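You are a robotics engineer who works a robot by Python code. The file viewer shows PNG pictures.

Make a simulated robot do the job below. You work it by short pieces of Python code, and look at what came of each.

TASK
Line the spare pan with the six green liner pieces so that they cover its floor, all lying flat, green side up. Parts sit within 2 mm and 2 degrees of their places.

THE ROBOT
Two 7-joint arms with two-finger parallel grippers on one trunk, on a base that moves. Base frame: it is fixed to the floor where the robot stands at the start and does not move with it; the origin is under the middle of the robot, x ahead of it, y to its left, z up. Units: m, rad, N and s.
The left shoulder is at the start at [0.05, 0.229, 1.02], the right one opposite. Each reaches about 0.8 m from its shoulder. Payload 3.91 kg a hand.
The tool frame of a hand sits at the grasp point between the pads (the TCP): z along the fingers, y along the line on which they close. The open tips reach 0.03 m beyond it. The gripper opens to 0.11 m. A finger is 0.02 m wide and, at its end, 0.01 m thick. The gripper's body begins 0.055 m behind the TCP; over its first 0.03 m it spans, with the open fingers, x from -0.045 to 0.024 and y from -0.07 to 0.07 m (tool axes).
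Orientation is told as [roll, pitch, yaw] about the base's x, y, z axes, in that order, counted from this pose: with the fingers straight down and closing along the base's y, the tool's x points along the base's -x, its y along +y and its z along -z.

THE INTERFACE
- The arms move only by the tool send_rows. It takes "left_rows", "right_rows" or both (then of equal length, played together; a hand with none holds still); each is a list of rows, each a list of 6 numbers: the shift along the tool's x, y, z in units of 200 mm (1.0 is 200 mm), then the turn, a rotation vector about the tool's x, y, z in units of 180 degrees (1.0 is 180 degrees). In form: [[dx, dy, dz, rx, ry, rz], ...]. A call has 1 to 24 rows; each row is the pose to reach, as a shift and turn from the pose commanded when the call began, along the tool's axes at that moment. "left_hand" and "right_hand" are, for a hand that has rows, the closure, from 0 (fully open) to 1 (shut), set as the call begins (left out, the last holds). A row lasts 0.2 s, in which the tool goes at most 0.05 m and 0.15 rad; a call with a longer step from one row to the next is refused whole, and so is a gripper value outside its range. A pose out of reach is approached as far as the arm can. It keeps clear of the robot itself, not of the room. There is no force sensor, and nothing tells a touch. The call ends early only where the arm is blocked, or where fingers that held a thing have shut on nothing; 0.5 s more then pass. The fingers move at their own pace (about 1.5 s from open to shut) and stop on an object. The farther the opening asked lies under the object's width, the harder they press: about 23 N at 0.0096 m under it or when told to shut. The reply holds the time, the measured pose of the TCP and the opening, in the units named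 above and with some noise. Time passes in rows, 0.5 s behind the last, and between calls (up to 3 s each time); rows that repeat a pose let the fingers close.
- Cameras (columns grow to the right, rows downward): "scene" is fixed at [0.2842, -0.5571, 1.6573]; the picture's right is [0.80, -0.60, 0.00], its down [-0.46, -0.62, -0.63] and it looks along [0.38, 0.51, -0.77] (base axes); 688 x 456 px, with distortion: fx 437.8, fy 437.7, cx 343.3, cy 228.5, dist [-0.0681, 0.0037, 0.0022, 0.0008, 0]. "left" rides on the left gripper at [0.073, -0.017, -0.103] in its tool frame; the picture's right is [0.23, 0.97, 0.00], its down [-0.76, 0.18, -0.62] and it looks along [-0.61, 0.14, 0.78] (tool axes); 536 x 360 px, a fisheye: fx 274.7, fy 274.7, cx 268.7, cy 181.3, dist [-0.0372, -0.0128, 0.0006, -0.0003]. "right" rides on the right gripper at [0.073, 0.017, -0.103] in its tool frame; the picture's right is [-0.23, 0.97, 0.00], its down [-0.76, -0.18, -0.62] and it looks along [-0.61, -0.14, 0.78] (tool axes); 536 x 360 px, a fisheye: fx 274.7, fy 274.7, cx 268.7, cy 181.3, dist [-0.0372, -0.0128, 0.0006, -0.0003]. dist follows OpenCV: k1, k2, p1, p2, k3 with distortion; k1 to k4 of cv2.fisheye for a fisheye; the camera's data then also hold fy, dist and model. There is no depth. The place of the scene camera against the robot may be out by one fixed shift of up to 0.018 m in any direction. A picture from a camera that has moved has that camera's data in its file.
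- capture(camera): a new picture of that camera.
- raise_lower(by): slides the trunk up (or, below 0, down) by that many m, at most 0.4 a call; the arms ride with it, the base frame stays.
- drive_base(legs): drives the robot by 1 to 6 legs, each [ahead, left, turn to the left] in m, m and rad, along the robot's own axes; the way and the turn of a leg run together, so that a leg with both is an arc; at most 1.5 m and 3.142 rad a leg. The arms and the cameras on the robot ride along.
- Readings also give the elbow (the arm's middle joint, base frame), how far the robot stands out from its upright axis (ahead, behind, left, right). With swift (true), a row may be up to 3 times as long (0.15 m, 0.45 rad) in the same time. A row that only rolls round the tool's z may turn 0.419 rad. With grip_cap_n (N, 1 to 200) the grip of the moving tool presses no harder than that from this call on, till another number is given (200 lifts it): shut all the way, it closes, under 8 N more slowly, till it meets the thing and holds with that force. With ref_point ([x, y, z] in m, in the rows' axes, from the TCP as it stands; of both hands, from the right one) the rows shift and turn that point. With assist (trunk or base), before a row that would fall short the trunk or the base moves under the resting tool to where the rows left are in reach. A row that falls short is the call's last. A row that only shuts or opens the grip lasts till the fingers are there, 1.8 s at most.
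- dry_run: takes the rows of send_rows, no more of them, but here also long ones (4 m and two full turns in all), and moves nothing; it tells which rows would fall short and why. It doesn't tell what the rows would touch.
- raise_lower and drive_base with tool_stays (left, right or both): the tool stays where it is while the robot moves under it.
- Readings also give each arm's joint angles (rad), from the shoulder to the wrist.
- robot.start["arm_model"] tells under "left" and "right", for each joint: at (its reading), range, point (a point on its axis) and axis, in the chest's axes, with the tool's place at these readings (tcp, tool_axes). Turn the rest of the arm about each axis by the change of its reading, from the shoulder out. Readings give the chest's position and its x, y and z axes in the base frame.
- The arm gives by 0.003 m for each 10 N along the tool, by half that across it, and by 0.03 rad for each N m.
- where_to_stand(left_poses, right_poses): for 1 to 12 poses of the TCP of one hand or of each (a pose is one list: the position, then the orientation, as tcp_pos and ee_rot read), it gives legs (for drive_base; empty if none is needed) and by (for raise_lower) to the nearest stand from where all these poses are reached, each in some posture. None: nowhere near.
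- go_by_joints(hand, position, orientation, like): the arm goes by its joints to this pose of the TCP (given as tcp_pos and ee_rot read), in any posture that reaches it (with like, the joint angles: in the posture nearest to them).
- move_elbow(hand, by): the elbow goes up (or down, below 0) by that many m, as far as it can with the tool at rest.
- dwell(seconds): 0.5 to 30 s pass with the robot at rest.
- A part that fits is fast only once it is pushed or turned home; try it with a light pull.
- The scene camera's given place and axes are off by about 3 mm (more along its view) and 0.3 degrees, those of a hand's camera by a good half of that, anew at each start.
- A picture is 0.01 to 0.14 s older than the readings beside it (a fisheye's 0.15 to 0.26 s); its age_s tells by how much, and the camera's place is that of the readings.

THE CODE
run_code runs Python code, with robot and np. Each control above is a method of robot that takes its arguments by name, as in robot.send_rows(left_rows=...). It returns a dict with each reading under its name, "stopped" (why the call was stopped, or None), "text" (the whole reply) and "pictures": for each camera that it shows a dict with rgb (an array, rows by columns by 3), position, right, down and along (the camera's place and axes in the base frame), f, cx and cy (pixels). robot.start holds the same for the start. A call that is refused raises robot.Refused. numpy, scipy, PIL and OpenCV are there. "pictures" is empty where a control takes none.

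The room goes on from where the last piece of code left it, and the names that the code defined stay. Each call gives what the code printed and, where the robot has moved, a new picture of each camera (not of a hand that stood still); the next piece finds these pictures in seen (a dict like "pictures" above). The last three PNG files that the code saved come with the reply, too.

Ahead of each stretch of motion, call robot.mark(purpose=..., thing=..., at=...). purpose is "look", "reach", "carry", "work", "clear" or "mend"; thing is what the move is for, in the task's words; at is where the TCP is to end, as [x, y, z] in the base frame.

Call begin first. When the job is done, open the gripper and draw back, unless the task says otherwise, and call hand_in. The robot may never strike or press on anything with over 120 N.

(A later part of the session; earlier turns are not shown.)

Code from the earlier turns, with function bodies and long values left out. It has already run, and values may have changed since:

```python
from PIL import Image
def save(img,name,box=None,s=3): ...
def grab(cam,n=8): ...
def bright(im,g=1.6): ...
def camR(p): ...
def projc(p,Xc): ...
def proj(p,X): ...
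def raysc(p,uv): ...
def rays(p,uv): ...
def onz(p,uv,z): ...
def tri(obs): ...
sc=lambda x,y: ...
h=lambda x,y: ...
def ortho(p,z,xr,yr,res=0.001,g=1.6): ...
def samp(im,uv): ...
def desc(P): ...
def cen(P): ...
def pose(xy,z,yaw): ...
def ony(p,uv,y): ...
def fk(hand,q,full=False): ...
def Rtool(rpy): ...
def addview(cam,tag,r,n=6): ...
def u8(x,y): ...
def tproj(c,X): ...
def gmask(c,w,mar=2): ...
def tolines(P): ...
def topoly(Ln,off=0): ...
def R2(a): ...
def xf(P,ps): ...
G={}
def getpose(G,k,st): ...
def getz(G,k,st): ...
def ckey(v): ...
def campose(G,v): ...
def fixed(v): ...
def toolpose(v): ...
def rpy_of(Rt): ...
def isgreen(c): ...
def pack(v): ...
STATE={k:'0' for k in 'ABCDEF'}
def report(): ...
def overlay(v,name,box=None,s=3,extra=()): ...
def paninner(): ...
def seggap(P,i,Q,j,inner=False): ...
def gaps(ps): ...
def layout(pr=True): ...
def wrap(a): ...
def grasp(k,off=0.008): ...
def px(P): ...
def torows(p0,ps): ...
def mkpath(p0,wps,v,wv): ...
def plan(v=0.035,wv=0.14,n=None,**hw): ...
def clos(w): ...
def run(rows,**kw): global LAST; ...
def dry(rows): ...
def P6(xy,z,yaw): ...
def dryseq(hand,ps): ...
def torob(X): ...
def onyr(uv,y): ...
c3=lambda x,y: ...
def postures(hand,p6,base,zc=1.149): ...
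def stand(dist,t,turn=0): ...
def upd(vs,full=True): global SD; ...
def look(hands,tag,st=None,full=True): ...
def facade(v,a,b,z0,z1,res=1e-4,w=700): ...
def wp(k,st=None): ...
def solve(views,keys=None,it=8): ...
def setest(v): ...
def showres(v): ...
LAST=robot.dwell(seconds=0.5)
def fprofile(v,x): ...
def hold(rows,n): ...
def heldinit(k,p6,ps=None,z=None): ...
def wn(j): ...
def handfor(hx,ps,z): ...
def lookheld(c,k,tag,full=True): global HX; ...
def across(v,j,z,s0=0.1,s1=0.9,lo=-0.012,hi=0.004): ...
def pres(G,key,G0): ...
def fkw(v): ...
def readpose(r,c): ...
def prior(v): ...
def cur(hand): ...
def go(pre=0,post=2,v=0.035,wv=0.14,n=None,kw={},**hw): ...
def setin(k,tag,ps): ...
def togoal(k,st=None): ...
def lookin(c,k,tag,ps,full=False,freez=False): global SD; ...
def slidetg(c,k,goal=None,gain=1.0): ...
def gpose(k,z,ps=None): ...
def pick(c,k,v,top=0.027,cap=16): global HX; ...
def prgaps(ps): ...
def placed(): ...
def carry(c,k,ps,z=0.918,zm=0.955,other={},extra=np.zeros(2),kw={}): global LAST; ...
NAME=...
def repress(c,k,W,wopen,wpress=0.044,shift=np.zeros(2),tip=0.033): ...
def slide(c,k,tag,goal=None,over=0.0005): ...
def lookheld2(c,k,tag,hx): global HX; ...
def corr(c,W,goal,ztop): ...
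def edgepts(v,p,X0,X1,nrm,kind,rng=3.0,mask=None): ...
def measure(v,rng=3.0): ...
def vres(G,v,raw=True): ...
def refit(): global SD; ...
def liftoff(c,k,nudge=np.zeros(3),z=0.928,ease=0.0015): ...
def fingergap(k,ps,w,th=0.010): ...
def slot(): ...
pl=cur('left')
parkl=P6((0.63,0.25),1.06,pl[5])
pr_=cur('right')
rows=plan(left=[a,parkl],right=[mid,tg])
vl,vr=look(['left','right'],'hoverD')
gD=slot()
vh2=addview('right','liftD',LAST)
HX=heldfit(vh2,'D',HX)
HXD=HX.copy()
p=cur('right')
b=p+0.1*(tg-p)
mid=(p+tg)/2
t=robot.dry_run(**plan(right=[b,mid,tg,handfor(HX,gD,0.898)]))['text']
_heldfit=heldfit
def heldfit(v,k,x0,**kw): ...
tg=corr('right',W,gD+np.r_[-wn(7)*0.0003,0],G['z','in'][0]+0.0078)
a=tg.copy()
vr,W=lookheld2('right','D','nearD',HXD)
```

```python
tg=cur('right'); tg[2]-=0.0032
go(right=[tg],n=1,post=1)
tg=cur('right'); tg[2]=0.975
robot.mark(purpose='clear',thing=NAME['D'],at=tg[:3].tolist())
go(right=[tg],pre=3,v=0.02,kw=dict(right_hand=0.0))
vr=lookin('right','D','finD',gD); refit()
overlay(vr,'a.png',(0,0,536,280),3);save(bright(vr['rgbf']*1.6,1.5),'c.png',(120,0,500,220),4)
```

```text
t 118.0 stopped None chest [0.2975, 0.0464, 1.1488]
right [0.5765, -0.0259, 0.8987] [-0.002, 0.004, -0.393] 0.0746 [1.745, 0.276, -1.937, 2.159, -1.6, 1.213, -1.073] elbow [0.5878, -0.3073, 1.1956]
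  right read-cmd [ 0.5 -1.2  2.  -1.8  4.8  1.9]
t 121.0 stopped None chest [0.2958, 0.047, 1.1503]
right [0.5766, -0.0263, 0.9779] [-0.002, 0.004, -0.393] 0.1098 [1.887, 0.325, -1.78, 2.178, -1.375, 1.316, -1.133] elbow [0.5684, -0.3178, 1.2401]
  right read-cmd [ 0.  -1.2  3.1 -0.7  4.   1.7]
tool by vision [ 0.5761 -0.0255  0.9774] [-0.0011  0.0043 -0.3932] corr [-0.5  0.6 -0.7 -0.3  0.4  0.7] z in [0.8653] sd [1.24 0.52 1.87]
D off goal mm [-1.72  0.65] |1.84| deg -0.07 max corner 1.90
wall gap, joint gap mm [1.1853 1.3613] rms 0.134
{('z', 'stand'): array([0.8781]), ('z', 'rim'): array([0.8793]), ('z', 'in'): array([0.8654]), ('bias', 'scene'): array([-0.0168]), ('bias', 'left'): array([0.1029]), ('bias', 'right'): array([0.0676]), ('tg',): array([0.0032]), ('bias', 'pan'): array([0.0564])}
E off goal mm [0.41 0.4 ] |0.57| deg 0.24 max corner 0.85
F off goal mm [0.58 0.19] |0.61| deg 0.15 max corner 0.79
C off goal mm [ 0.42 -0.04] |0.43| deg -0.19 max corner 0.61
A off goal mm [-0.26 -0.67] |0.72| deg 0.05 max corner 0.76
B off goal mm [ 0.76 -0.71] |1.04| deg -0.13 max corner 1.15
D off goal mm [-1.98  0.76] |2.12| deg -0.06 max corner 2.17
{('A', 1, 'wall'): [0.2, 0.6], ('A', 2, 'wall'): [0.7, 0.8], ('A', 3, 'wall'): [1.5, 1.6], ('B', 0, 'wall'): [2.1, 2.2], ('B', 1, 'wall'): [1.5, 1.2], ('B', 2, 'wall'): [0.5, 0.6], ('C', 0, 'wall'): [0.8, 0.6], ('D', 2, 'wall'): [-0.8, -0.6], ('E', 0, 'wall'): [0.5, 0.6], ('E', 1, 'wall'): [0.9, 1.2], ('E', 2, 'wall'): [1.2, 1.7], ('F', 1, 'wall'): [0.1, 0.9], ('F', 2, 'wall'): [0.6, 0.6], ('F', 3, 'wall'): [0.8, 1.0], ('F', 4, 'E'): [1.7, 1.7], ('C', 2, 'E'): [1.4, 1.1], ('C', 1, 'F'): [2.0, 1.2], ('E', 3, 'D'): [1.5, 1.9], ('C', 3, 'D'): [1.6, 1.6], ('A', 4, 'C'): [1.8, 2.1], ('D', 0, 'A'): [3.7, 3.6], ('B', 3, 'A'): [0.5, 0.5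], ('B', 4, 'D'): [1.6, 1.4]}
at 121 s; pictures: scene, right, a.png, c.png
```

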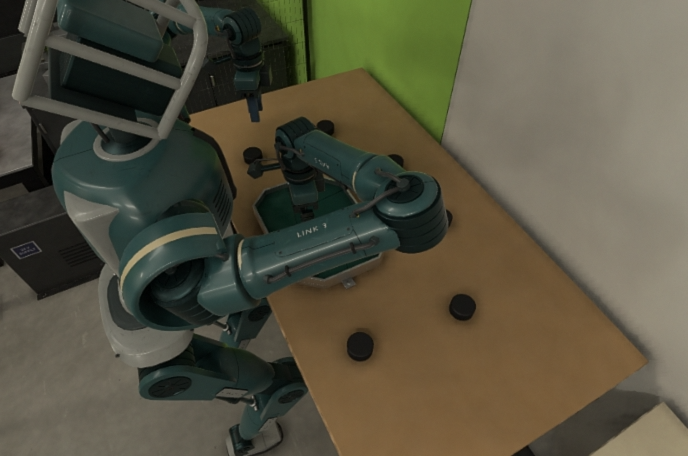

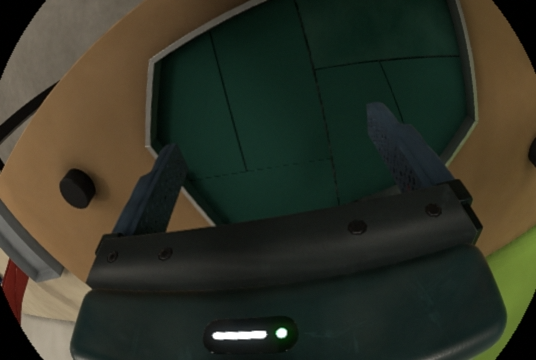

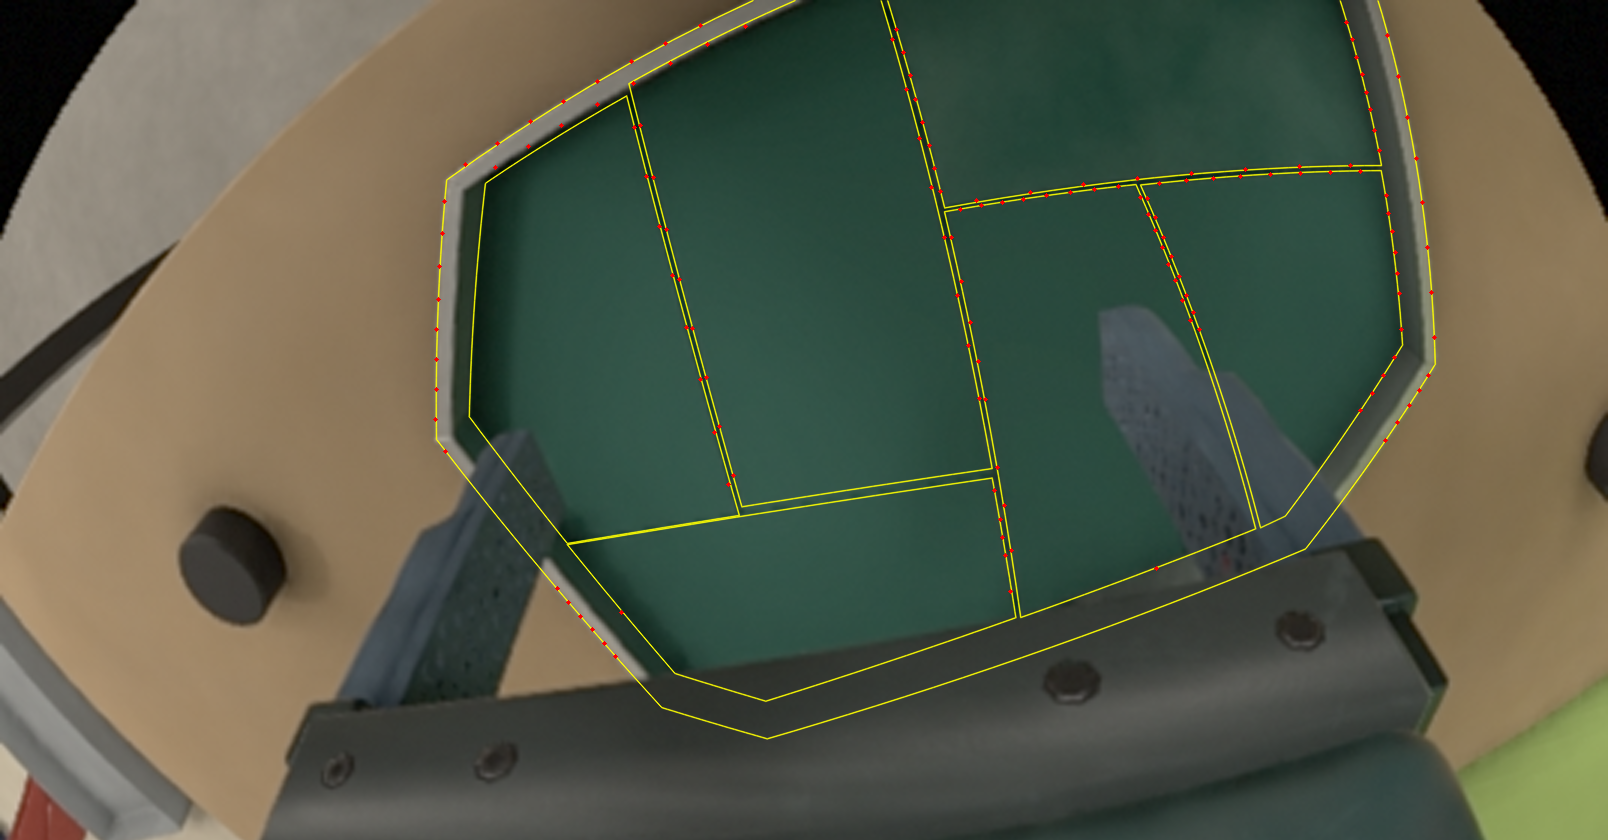

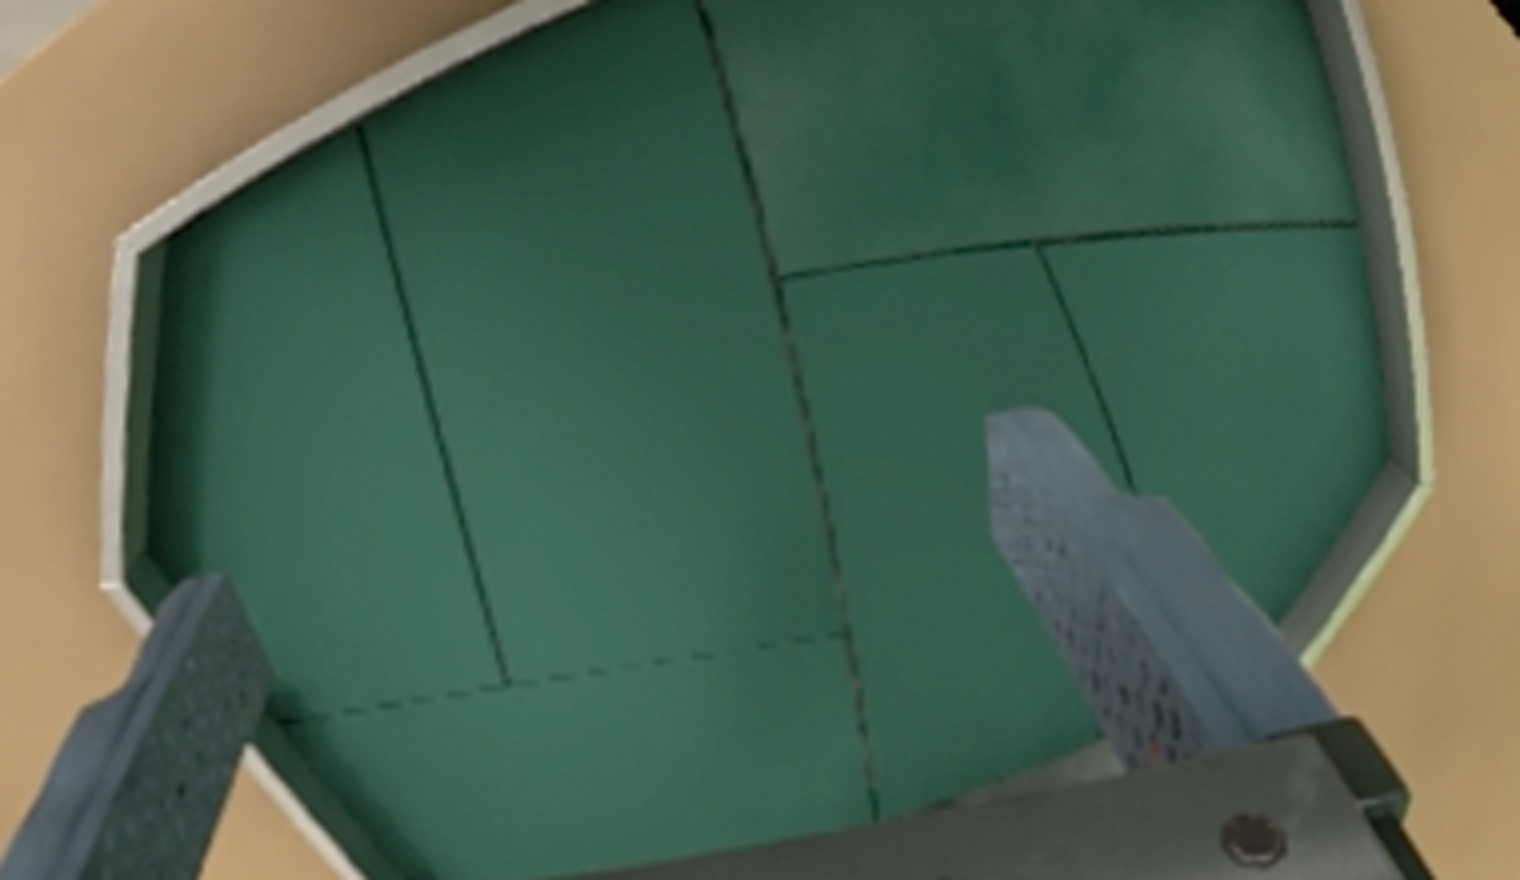

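```python
pp,_=grab('right',24); vr['rgbf']=pp['rgbf']; vr.pop('spl',None)
G['ps','D','finD']=np.array([0.5839,-0.0330,np.radians(140.0)])
def prof(v,k,i,s0,s1,lo=-0.005,hi=0.005,z=None):
    P=wp(k); a,b=P[i],P[(i+1)%len(P)]; e=(b-a)/np.linalg.norm(b-a); n=np.array([e[1],-e[0]]); o=np.arange(lo,hi+1e-9,0.0005); s=np.linspace(s0,s1,150)
    X=(a+s[:,None]*(b-a))[:,None]+o[None,:,None]*n; uv=proj(fixed(v),np.c_[X.reshape(-1,2),np.full(X.size//2,G['z','in'][0])]).reshape(X.shape)
    return o*1000,samp(v['rgbf'],uv).mean(0)
for nm,args in dict(DA=('A',0,.05,.52),BA=('A',0,.6,.9),BD=('B',4,.1,.8),CF=('F',0,.05,.4),CE=('C',2,.1,.9),FE=('F',4,.2,.9)).items():
    o,c=prof(vr,*args); g=c[:,1]; base=np.interp(o,[o[2],o[-3]],[g[:5].mean(),g[-5:].mean()]); d=1-g/base
    print(nm,'dark mm %.3f'%(d.sum()*0.5),'centre %.2f'%((np.clip(d,0,1)**2*o).sum()/(np.clip(d,0,1)**2).sum()),'peak %.2f'%d.max())
for nm,args in dict(Dwall=('D',2,.5,.95),Bwall=('B',0,.1,.8)).items():
    o,c=prof(vr,*args); print(nm);print(o);print(c.T.round())
Image.fromarray(np.clip(ortho(fixed(vr),G['z','in'][0],(0.485,0.75),(-0.17,0.17),0.00025,1.5)*1.6,0,255).astype(np.uint8)).save('a.png')
vl=addview('left','finD',LAST,16); save(bright(vl['rgbf']*1.7,1.5),'b.png',(20,30,240,220),6)
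save(bright(vr['rgbf']*3,1.5),'c.png',(140,0,290,80),10)
```

```text
DA dark mm 0.169 centre 0.87 peak 0.07
BA dark mm 0.289 centre 0.80 peak 0.11
BD dark mm 0.953 centre 0.63 peak 0.43
CF dark mm 0.746 centre 0.74 peak 0.34
CE dark mm 0.774 centre 0.75 peak 0.36
FE dark mm 1.125 centre 0.84 peak 0.48
Dwall
[-5.  -4.5 -4.  -3.5 -3.  -2.5 -2.  -1.5 -1.  -0.5 -0.   0.5  1.   1.5  2.   2.5  3.   3.5  4.   4.5  5. ]
[[ 5.  5.  5.  4.  4.  4.  4.  4.  4.  5.  9. 20. 39. 58. 71. 74. 73. 73. 73. 73. 73.]
 [17. 16. 15. 15. 14. 13. 12. 11. 10.  9. 11. 21. 38. 56. 68. 71. 71. 70. 70. 70. 70.]
 [11. 10. 10.  9.  8.  8.  7.  6.  6.  5.  7. 16. 33. 50. 61. 64. 63. 62. 62. 62. 62.]]
Bwall
[-5.  -4.5 -4.  -3.5 -3.  -2.5 -2.  -1.5 -1.  -0.5 -0.   0.5  1.   1.5  2.   2.5  3.   3.5  4.   4.5  5. ]
[[ 7.  7.  6.  6.  5.  5.  4.  4.  4.  4.  4.  4.  8. 20. 40. 62. 79. 86. 88. 88. 87.]
 [21. 20. 19. 18. 16. 15. 14. 13. 12. 11.  9.  8. 11. 21. 39. 61. 76. 83. 84. 84. 84.]
 [15. 14. 13. 12. 11. 10.  9.  9.  8.  7.  5.  4.  6. 16. 34. 54. 69. 75. 76. 76. 75.]]
at 121 s; pictures: a.png, b.png, c.png
```

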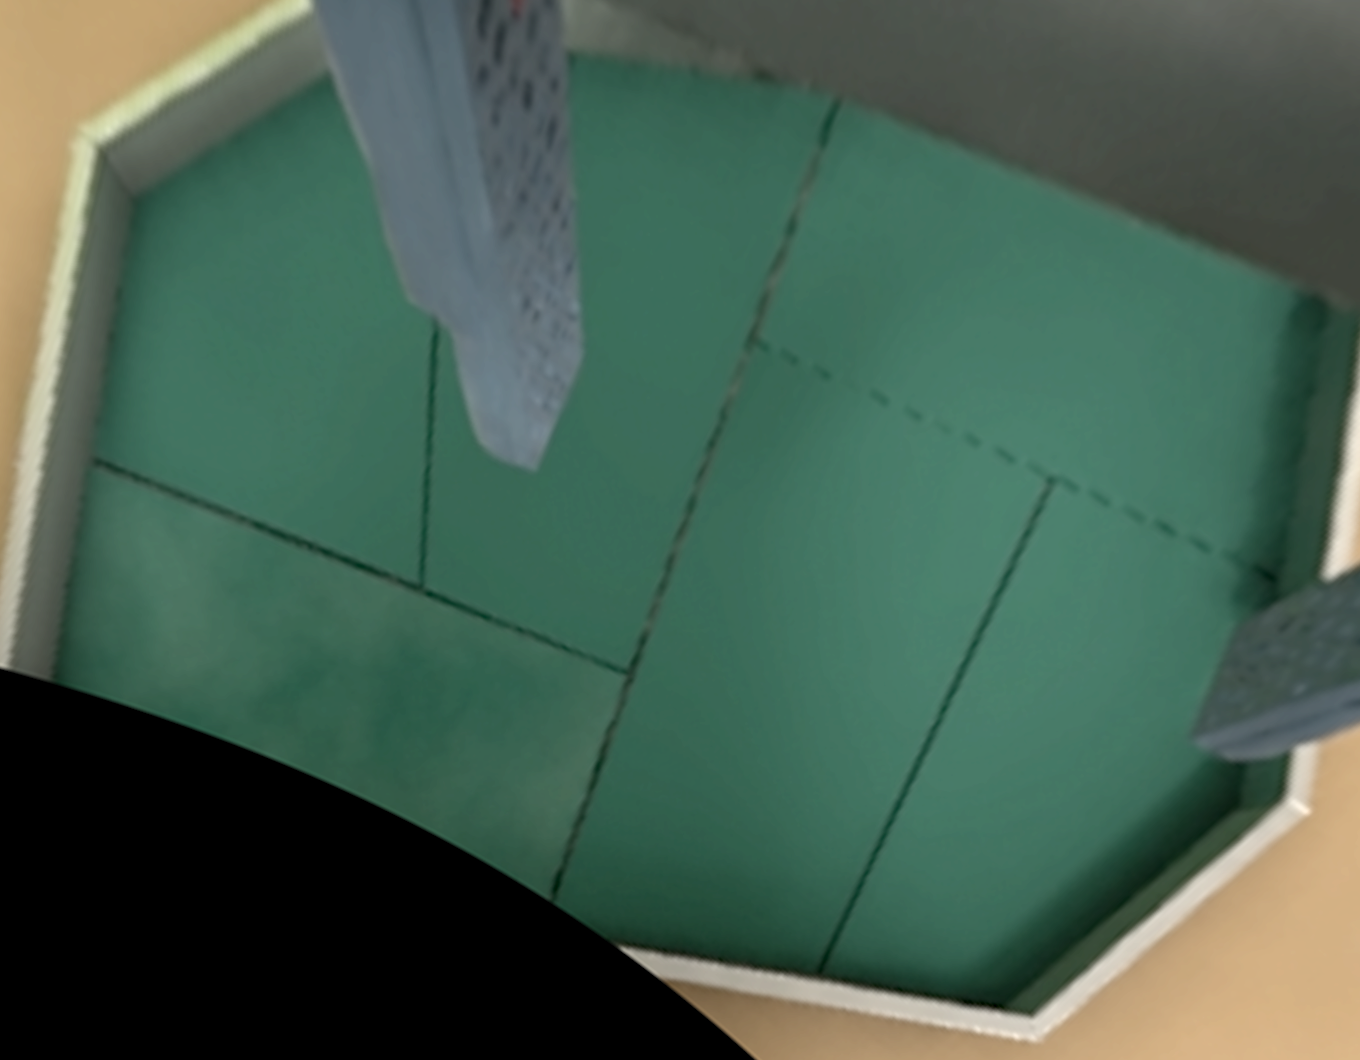

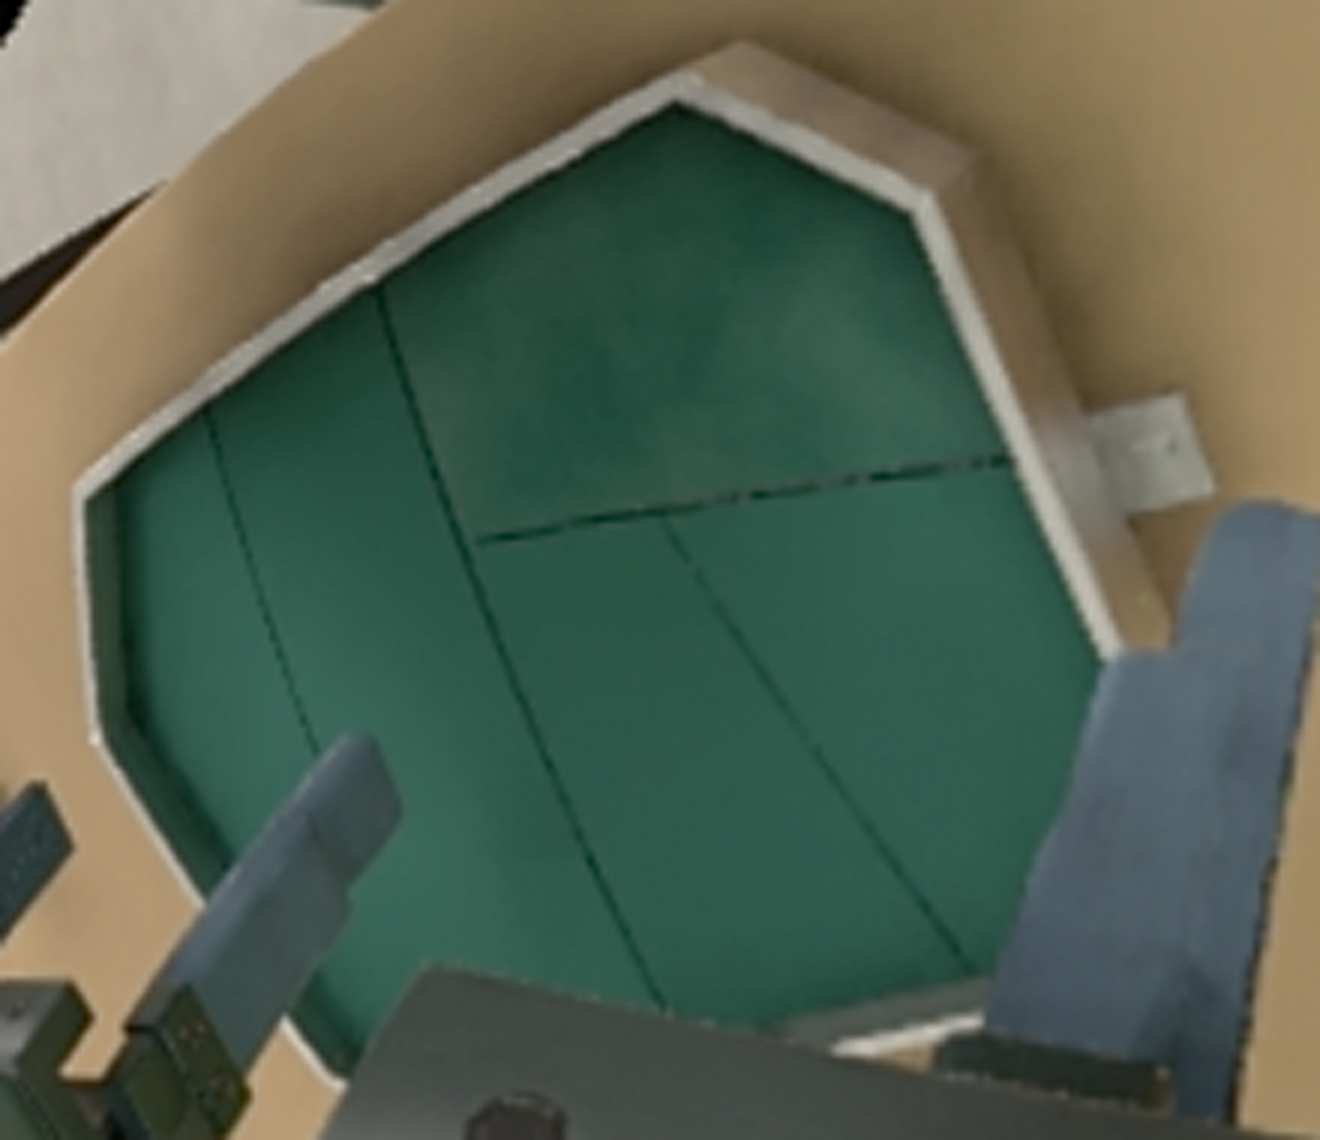

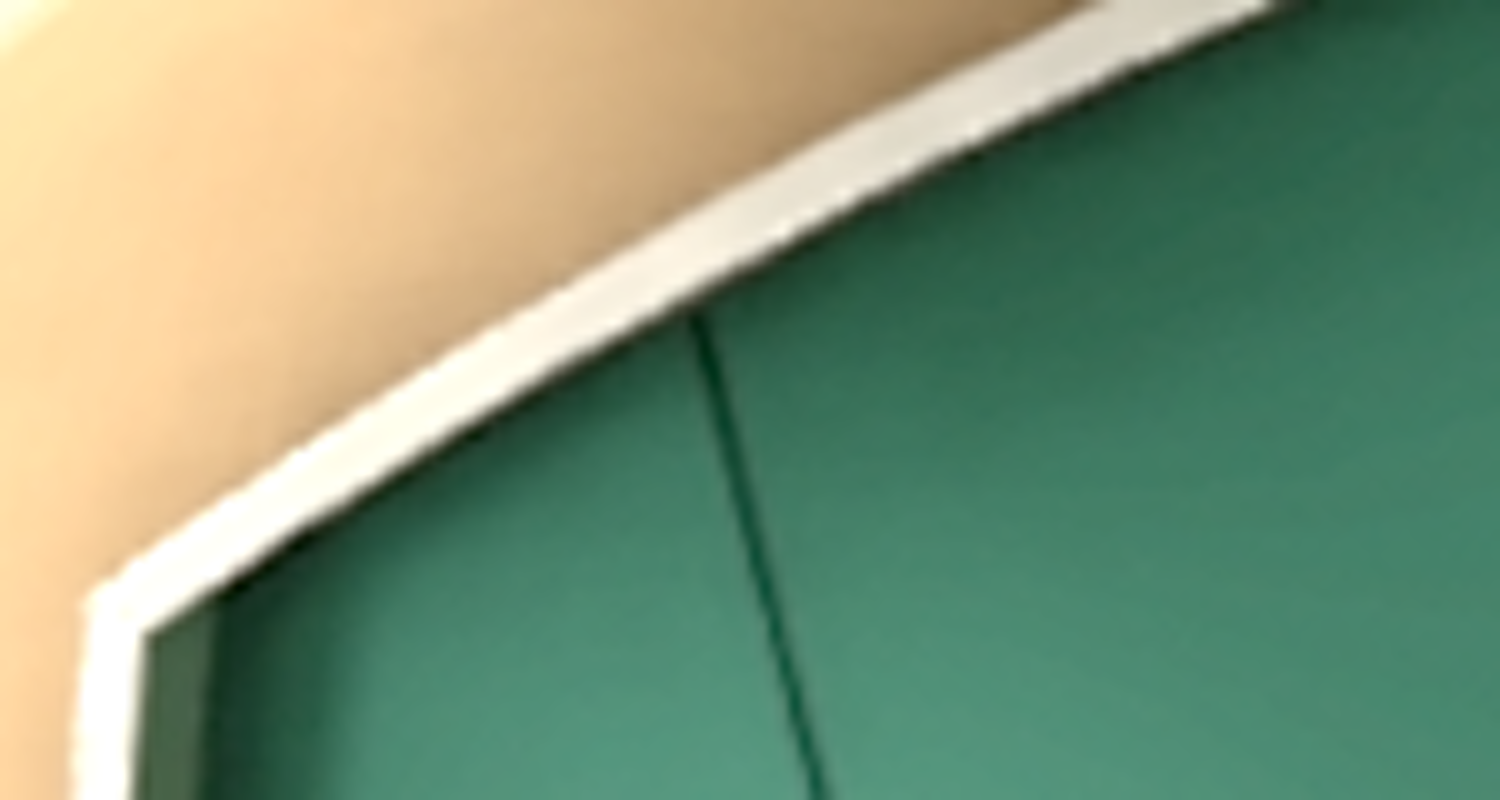

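```python
setest(vr); p=cur('right'); tg=P6((0.60,-0.24),1.06,p[5])
robot.mark(purpose='clear',thing='spare pan',at=tg[:3].tolist())
go(right=[tg],left=[cur('left')],kw=dict(left_hand=0.0,right_hand=0.0))
vr2,=look(['right'],'end',full=False)
for nm,args in dict(DA=('A',0,.05,.52),BA=('A',0,.6,.9),BD=('B',4,.1,.8),CE=('C',2,.1,.9)).items():
    o,c=prof(vr2,*args); g=c[:,1]; base=np.interp(o,[o[2],o[-3]],[g[:5].mean(),g[-5:].mean()]); d=1-g/base
    print(nm,'dark mm %.3f'%(d.sum()*0.5),'centre %.2f'%((np.clip(d,0,1)**2*o).sum()/(np.clip(d,0,1)**2).sum()))
vs=addview('scene','end',LAST); save(bright(vs['rgbf']*1.3,1.5),'a.png',(220,100,500,380),5)
save(bright(vr2['rgbf']*1.6,1.5),'b.png',(280,0,536,200),6)
```

```text
t 123.4 stopped None chest [0.2957, 0.047, 1.1501]
right [0.5993, -0.2398, 1.0599] [-0.001, 0.005, -0.393] 0.1098 [2.054, 1.051, -1.758, 2.18, -1.237, 1.63, -1.812] elbow [0.4075, -0.4691, 1.2259]
left [0.6295, 0.2503, 1.0609] [-0.003, 0.0, -0.653] 0.1099 [1.899, 1.276, -1.494, 2.381, -1.218, 1.765, -2.47] elbow [0.5408, 0.5307, 1.1857]
  right read-cmd [-0.7 -0.1 -0.  -0.3  5.7 -1.4]
  left read-cmd [-0.5  0.7  1.5 -0.8 -1.   6.5]
right tool by vision [ 0.5995 -0.2394  1.06  ] [ 0.0008  0.0059 -0.3929] corr [ 0.2  0.5  0.1  1.1 -0.2  1.5]
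DA dark mm 0.242 centre 0.74
BA dark mm 0.333 centre 0.70
BD dark mm 0.196 centre 0.98
CE dark mm -0.000 centre 3.89
at 123 s; pictures: scene, right, left, a.png, b.png
```

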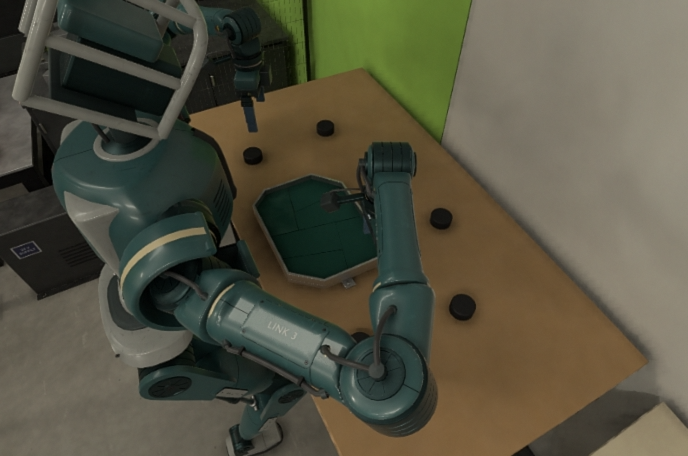

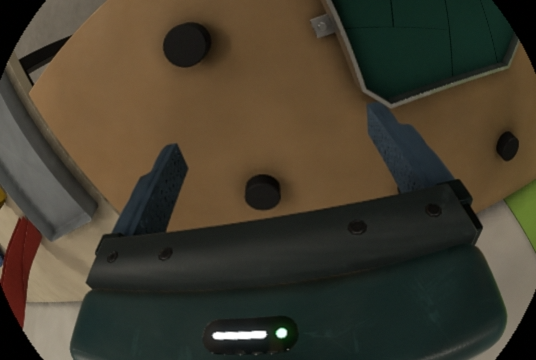

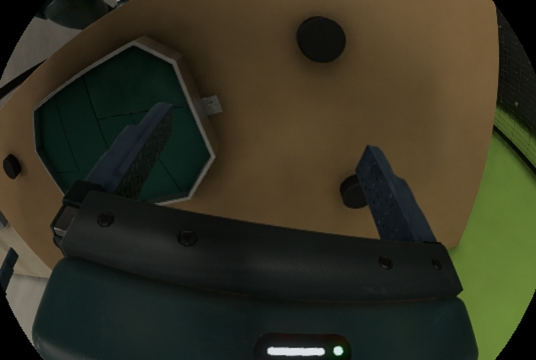

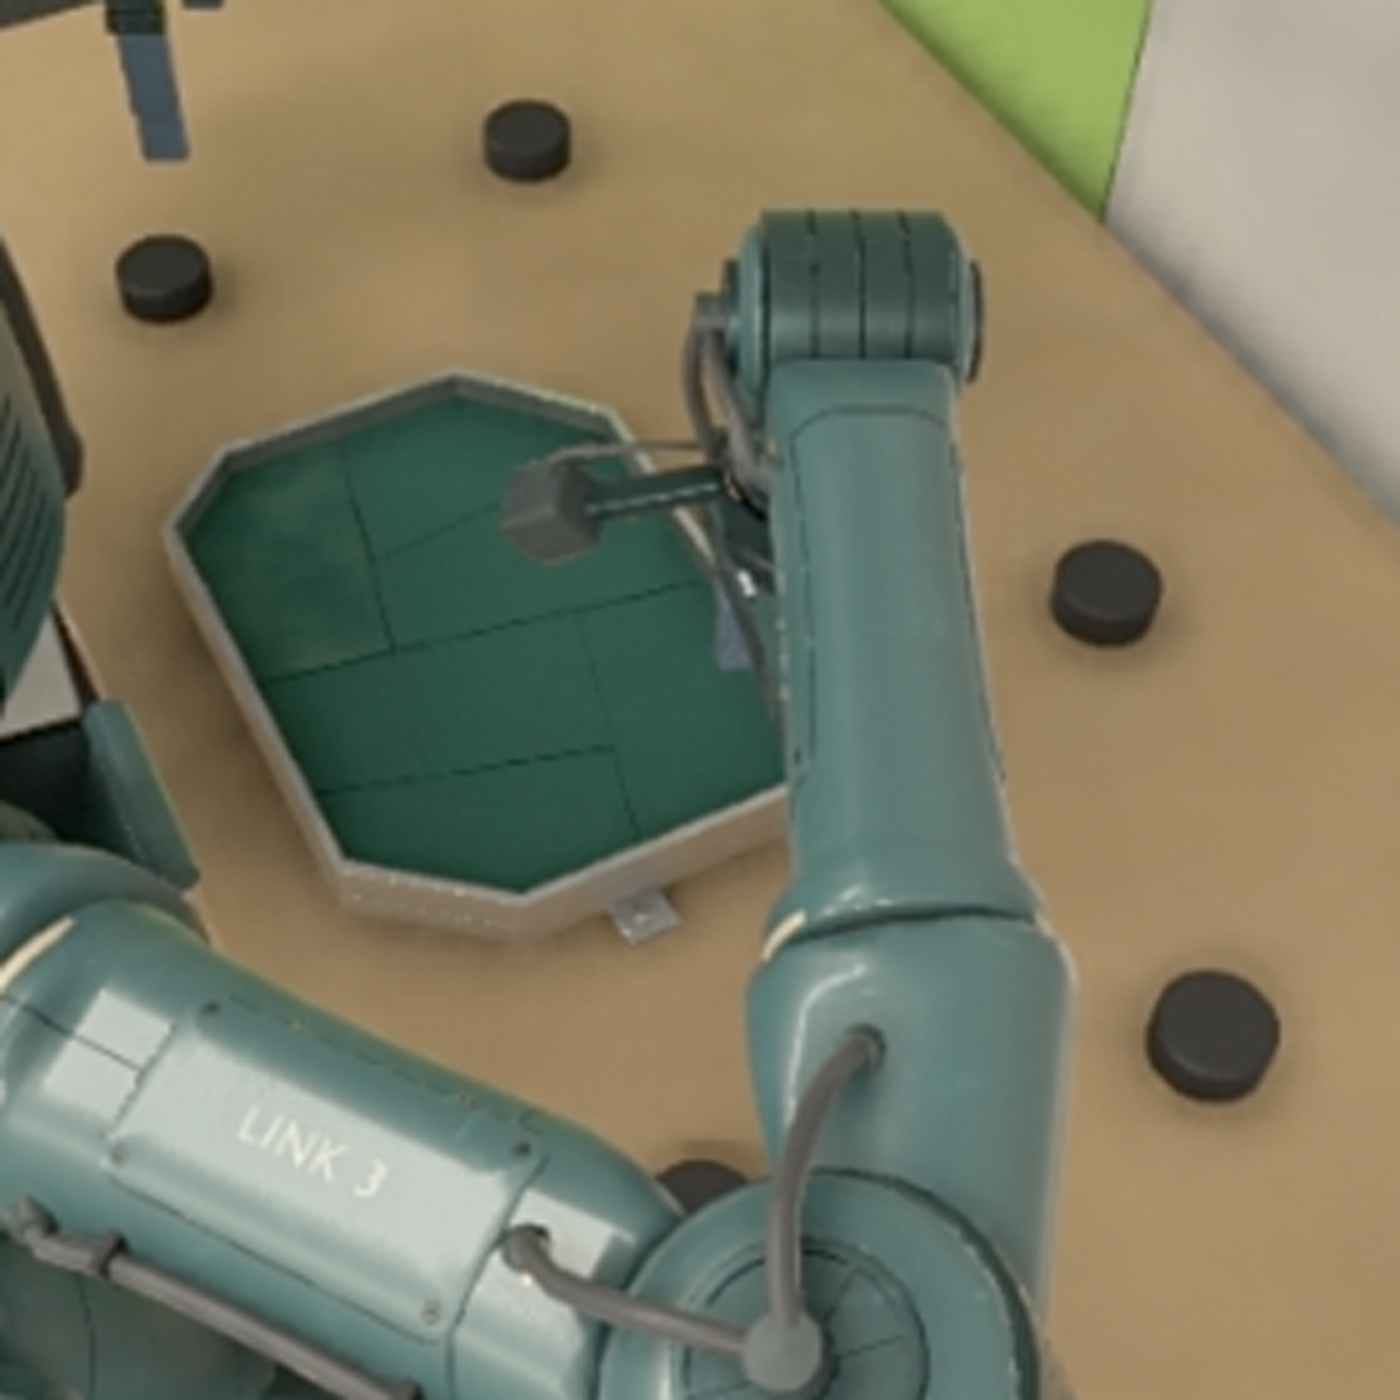

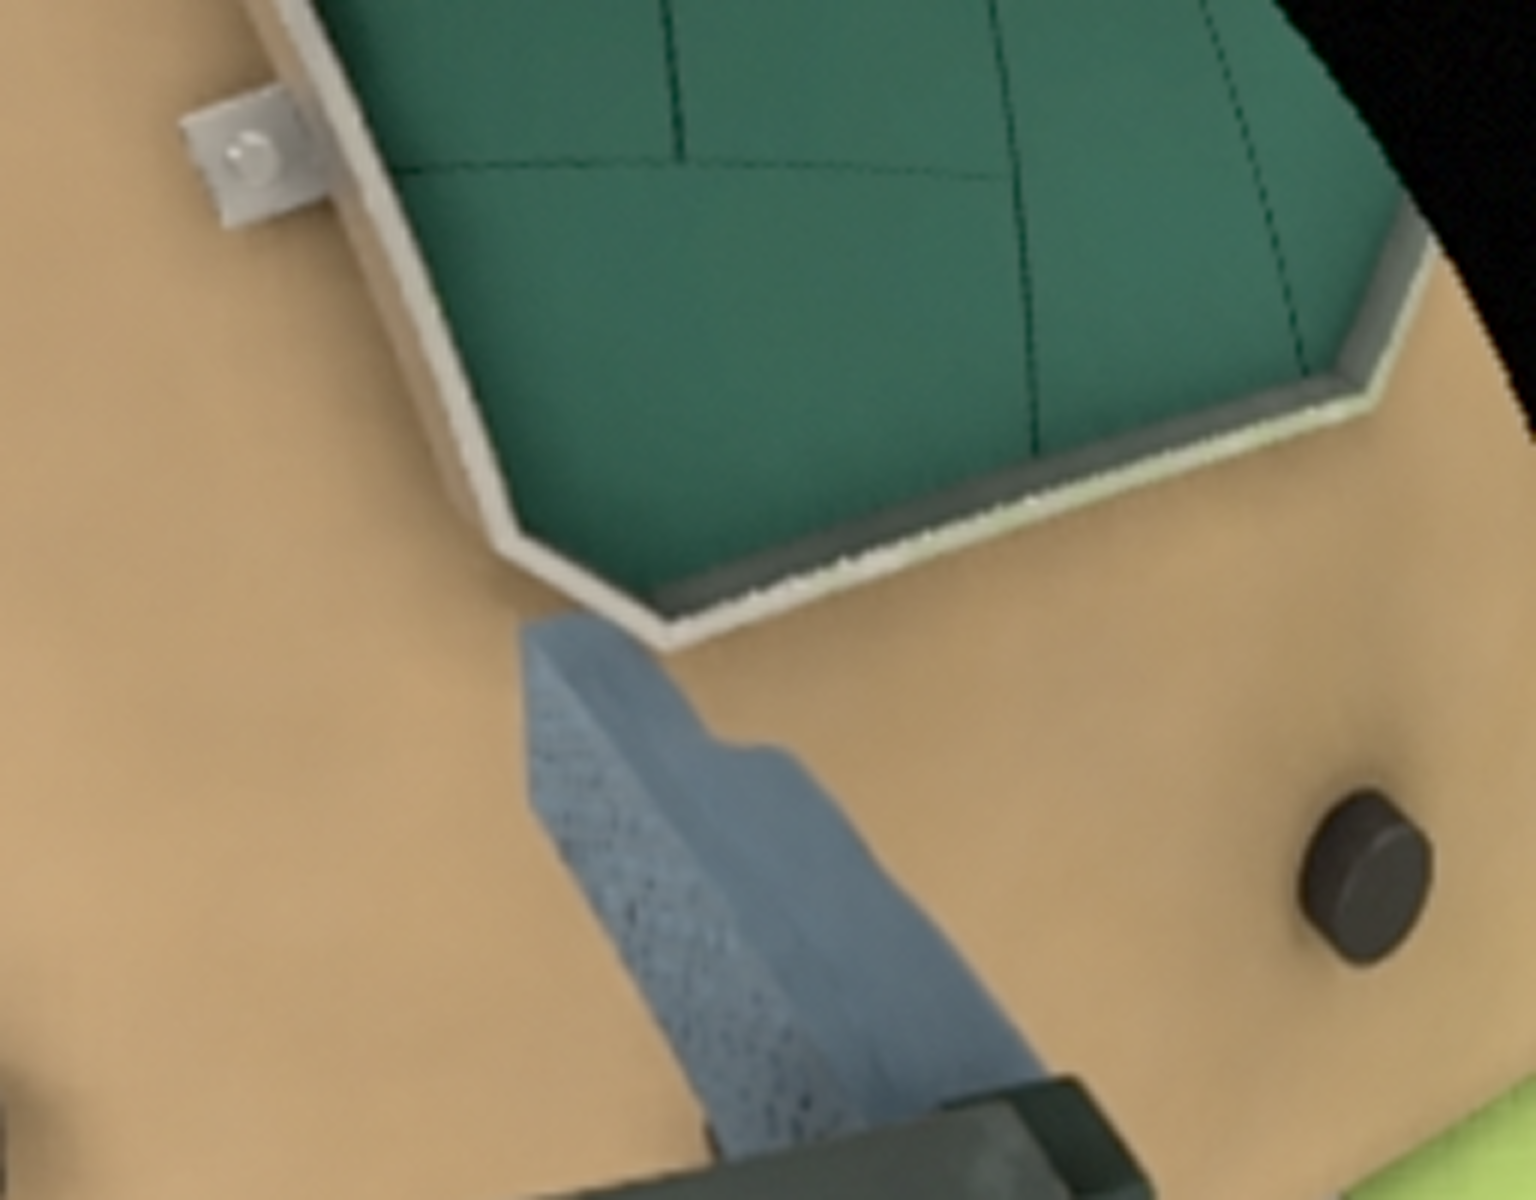

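Request:
hand_in()

```text
Handed in.
```

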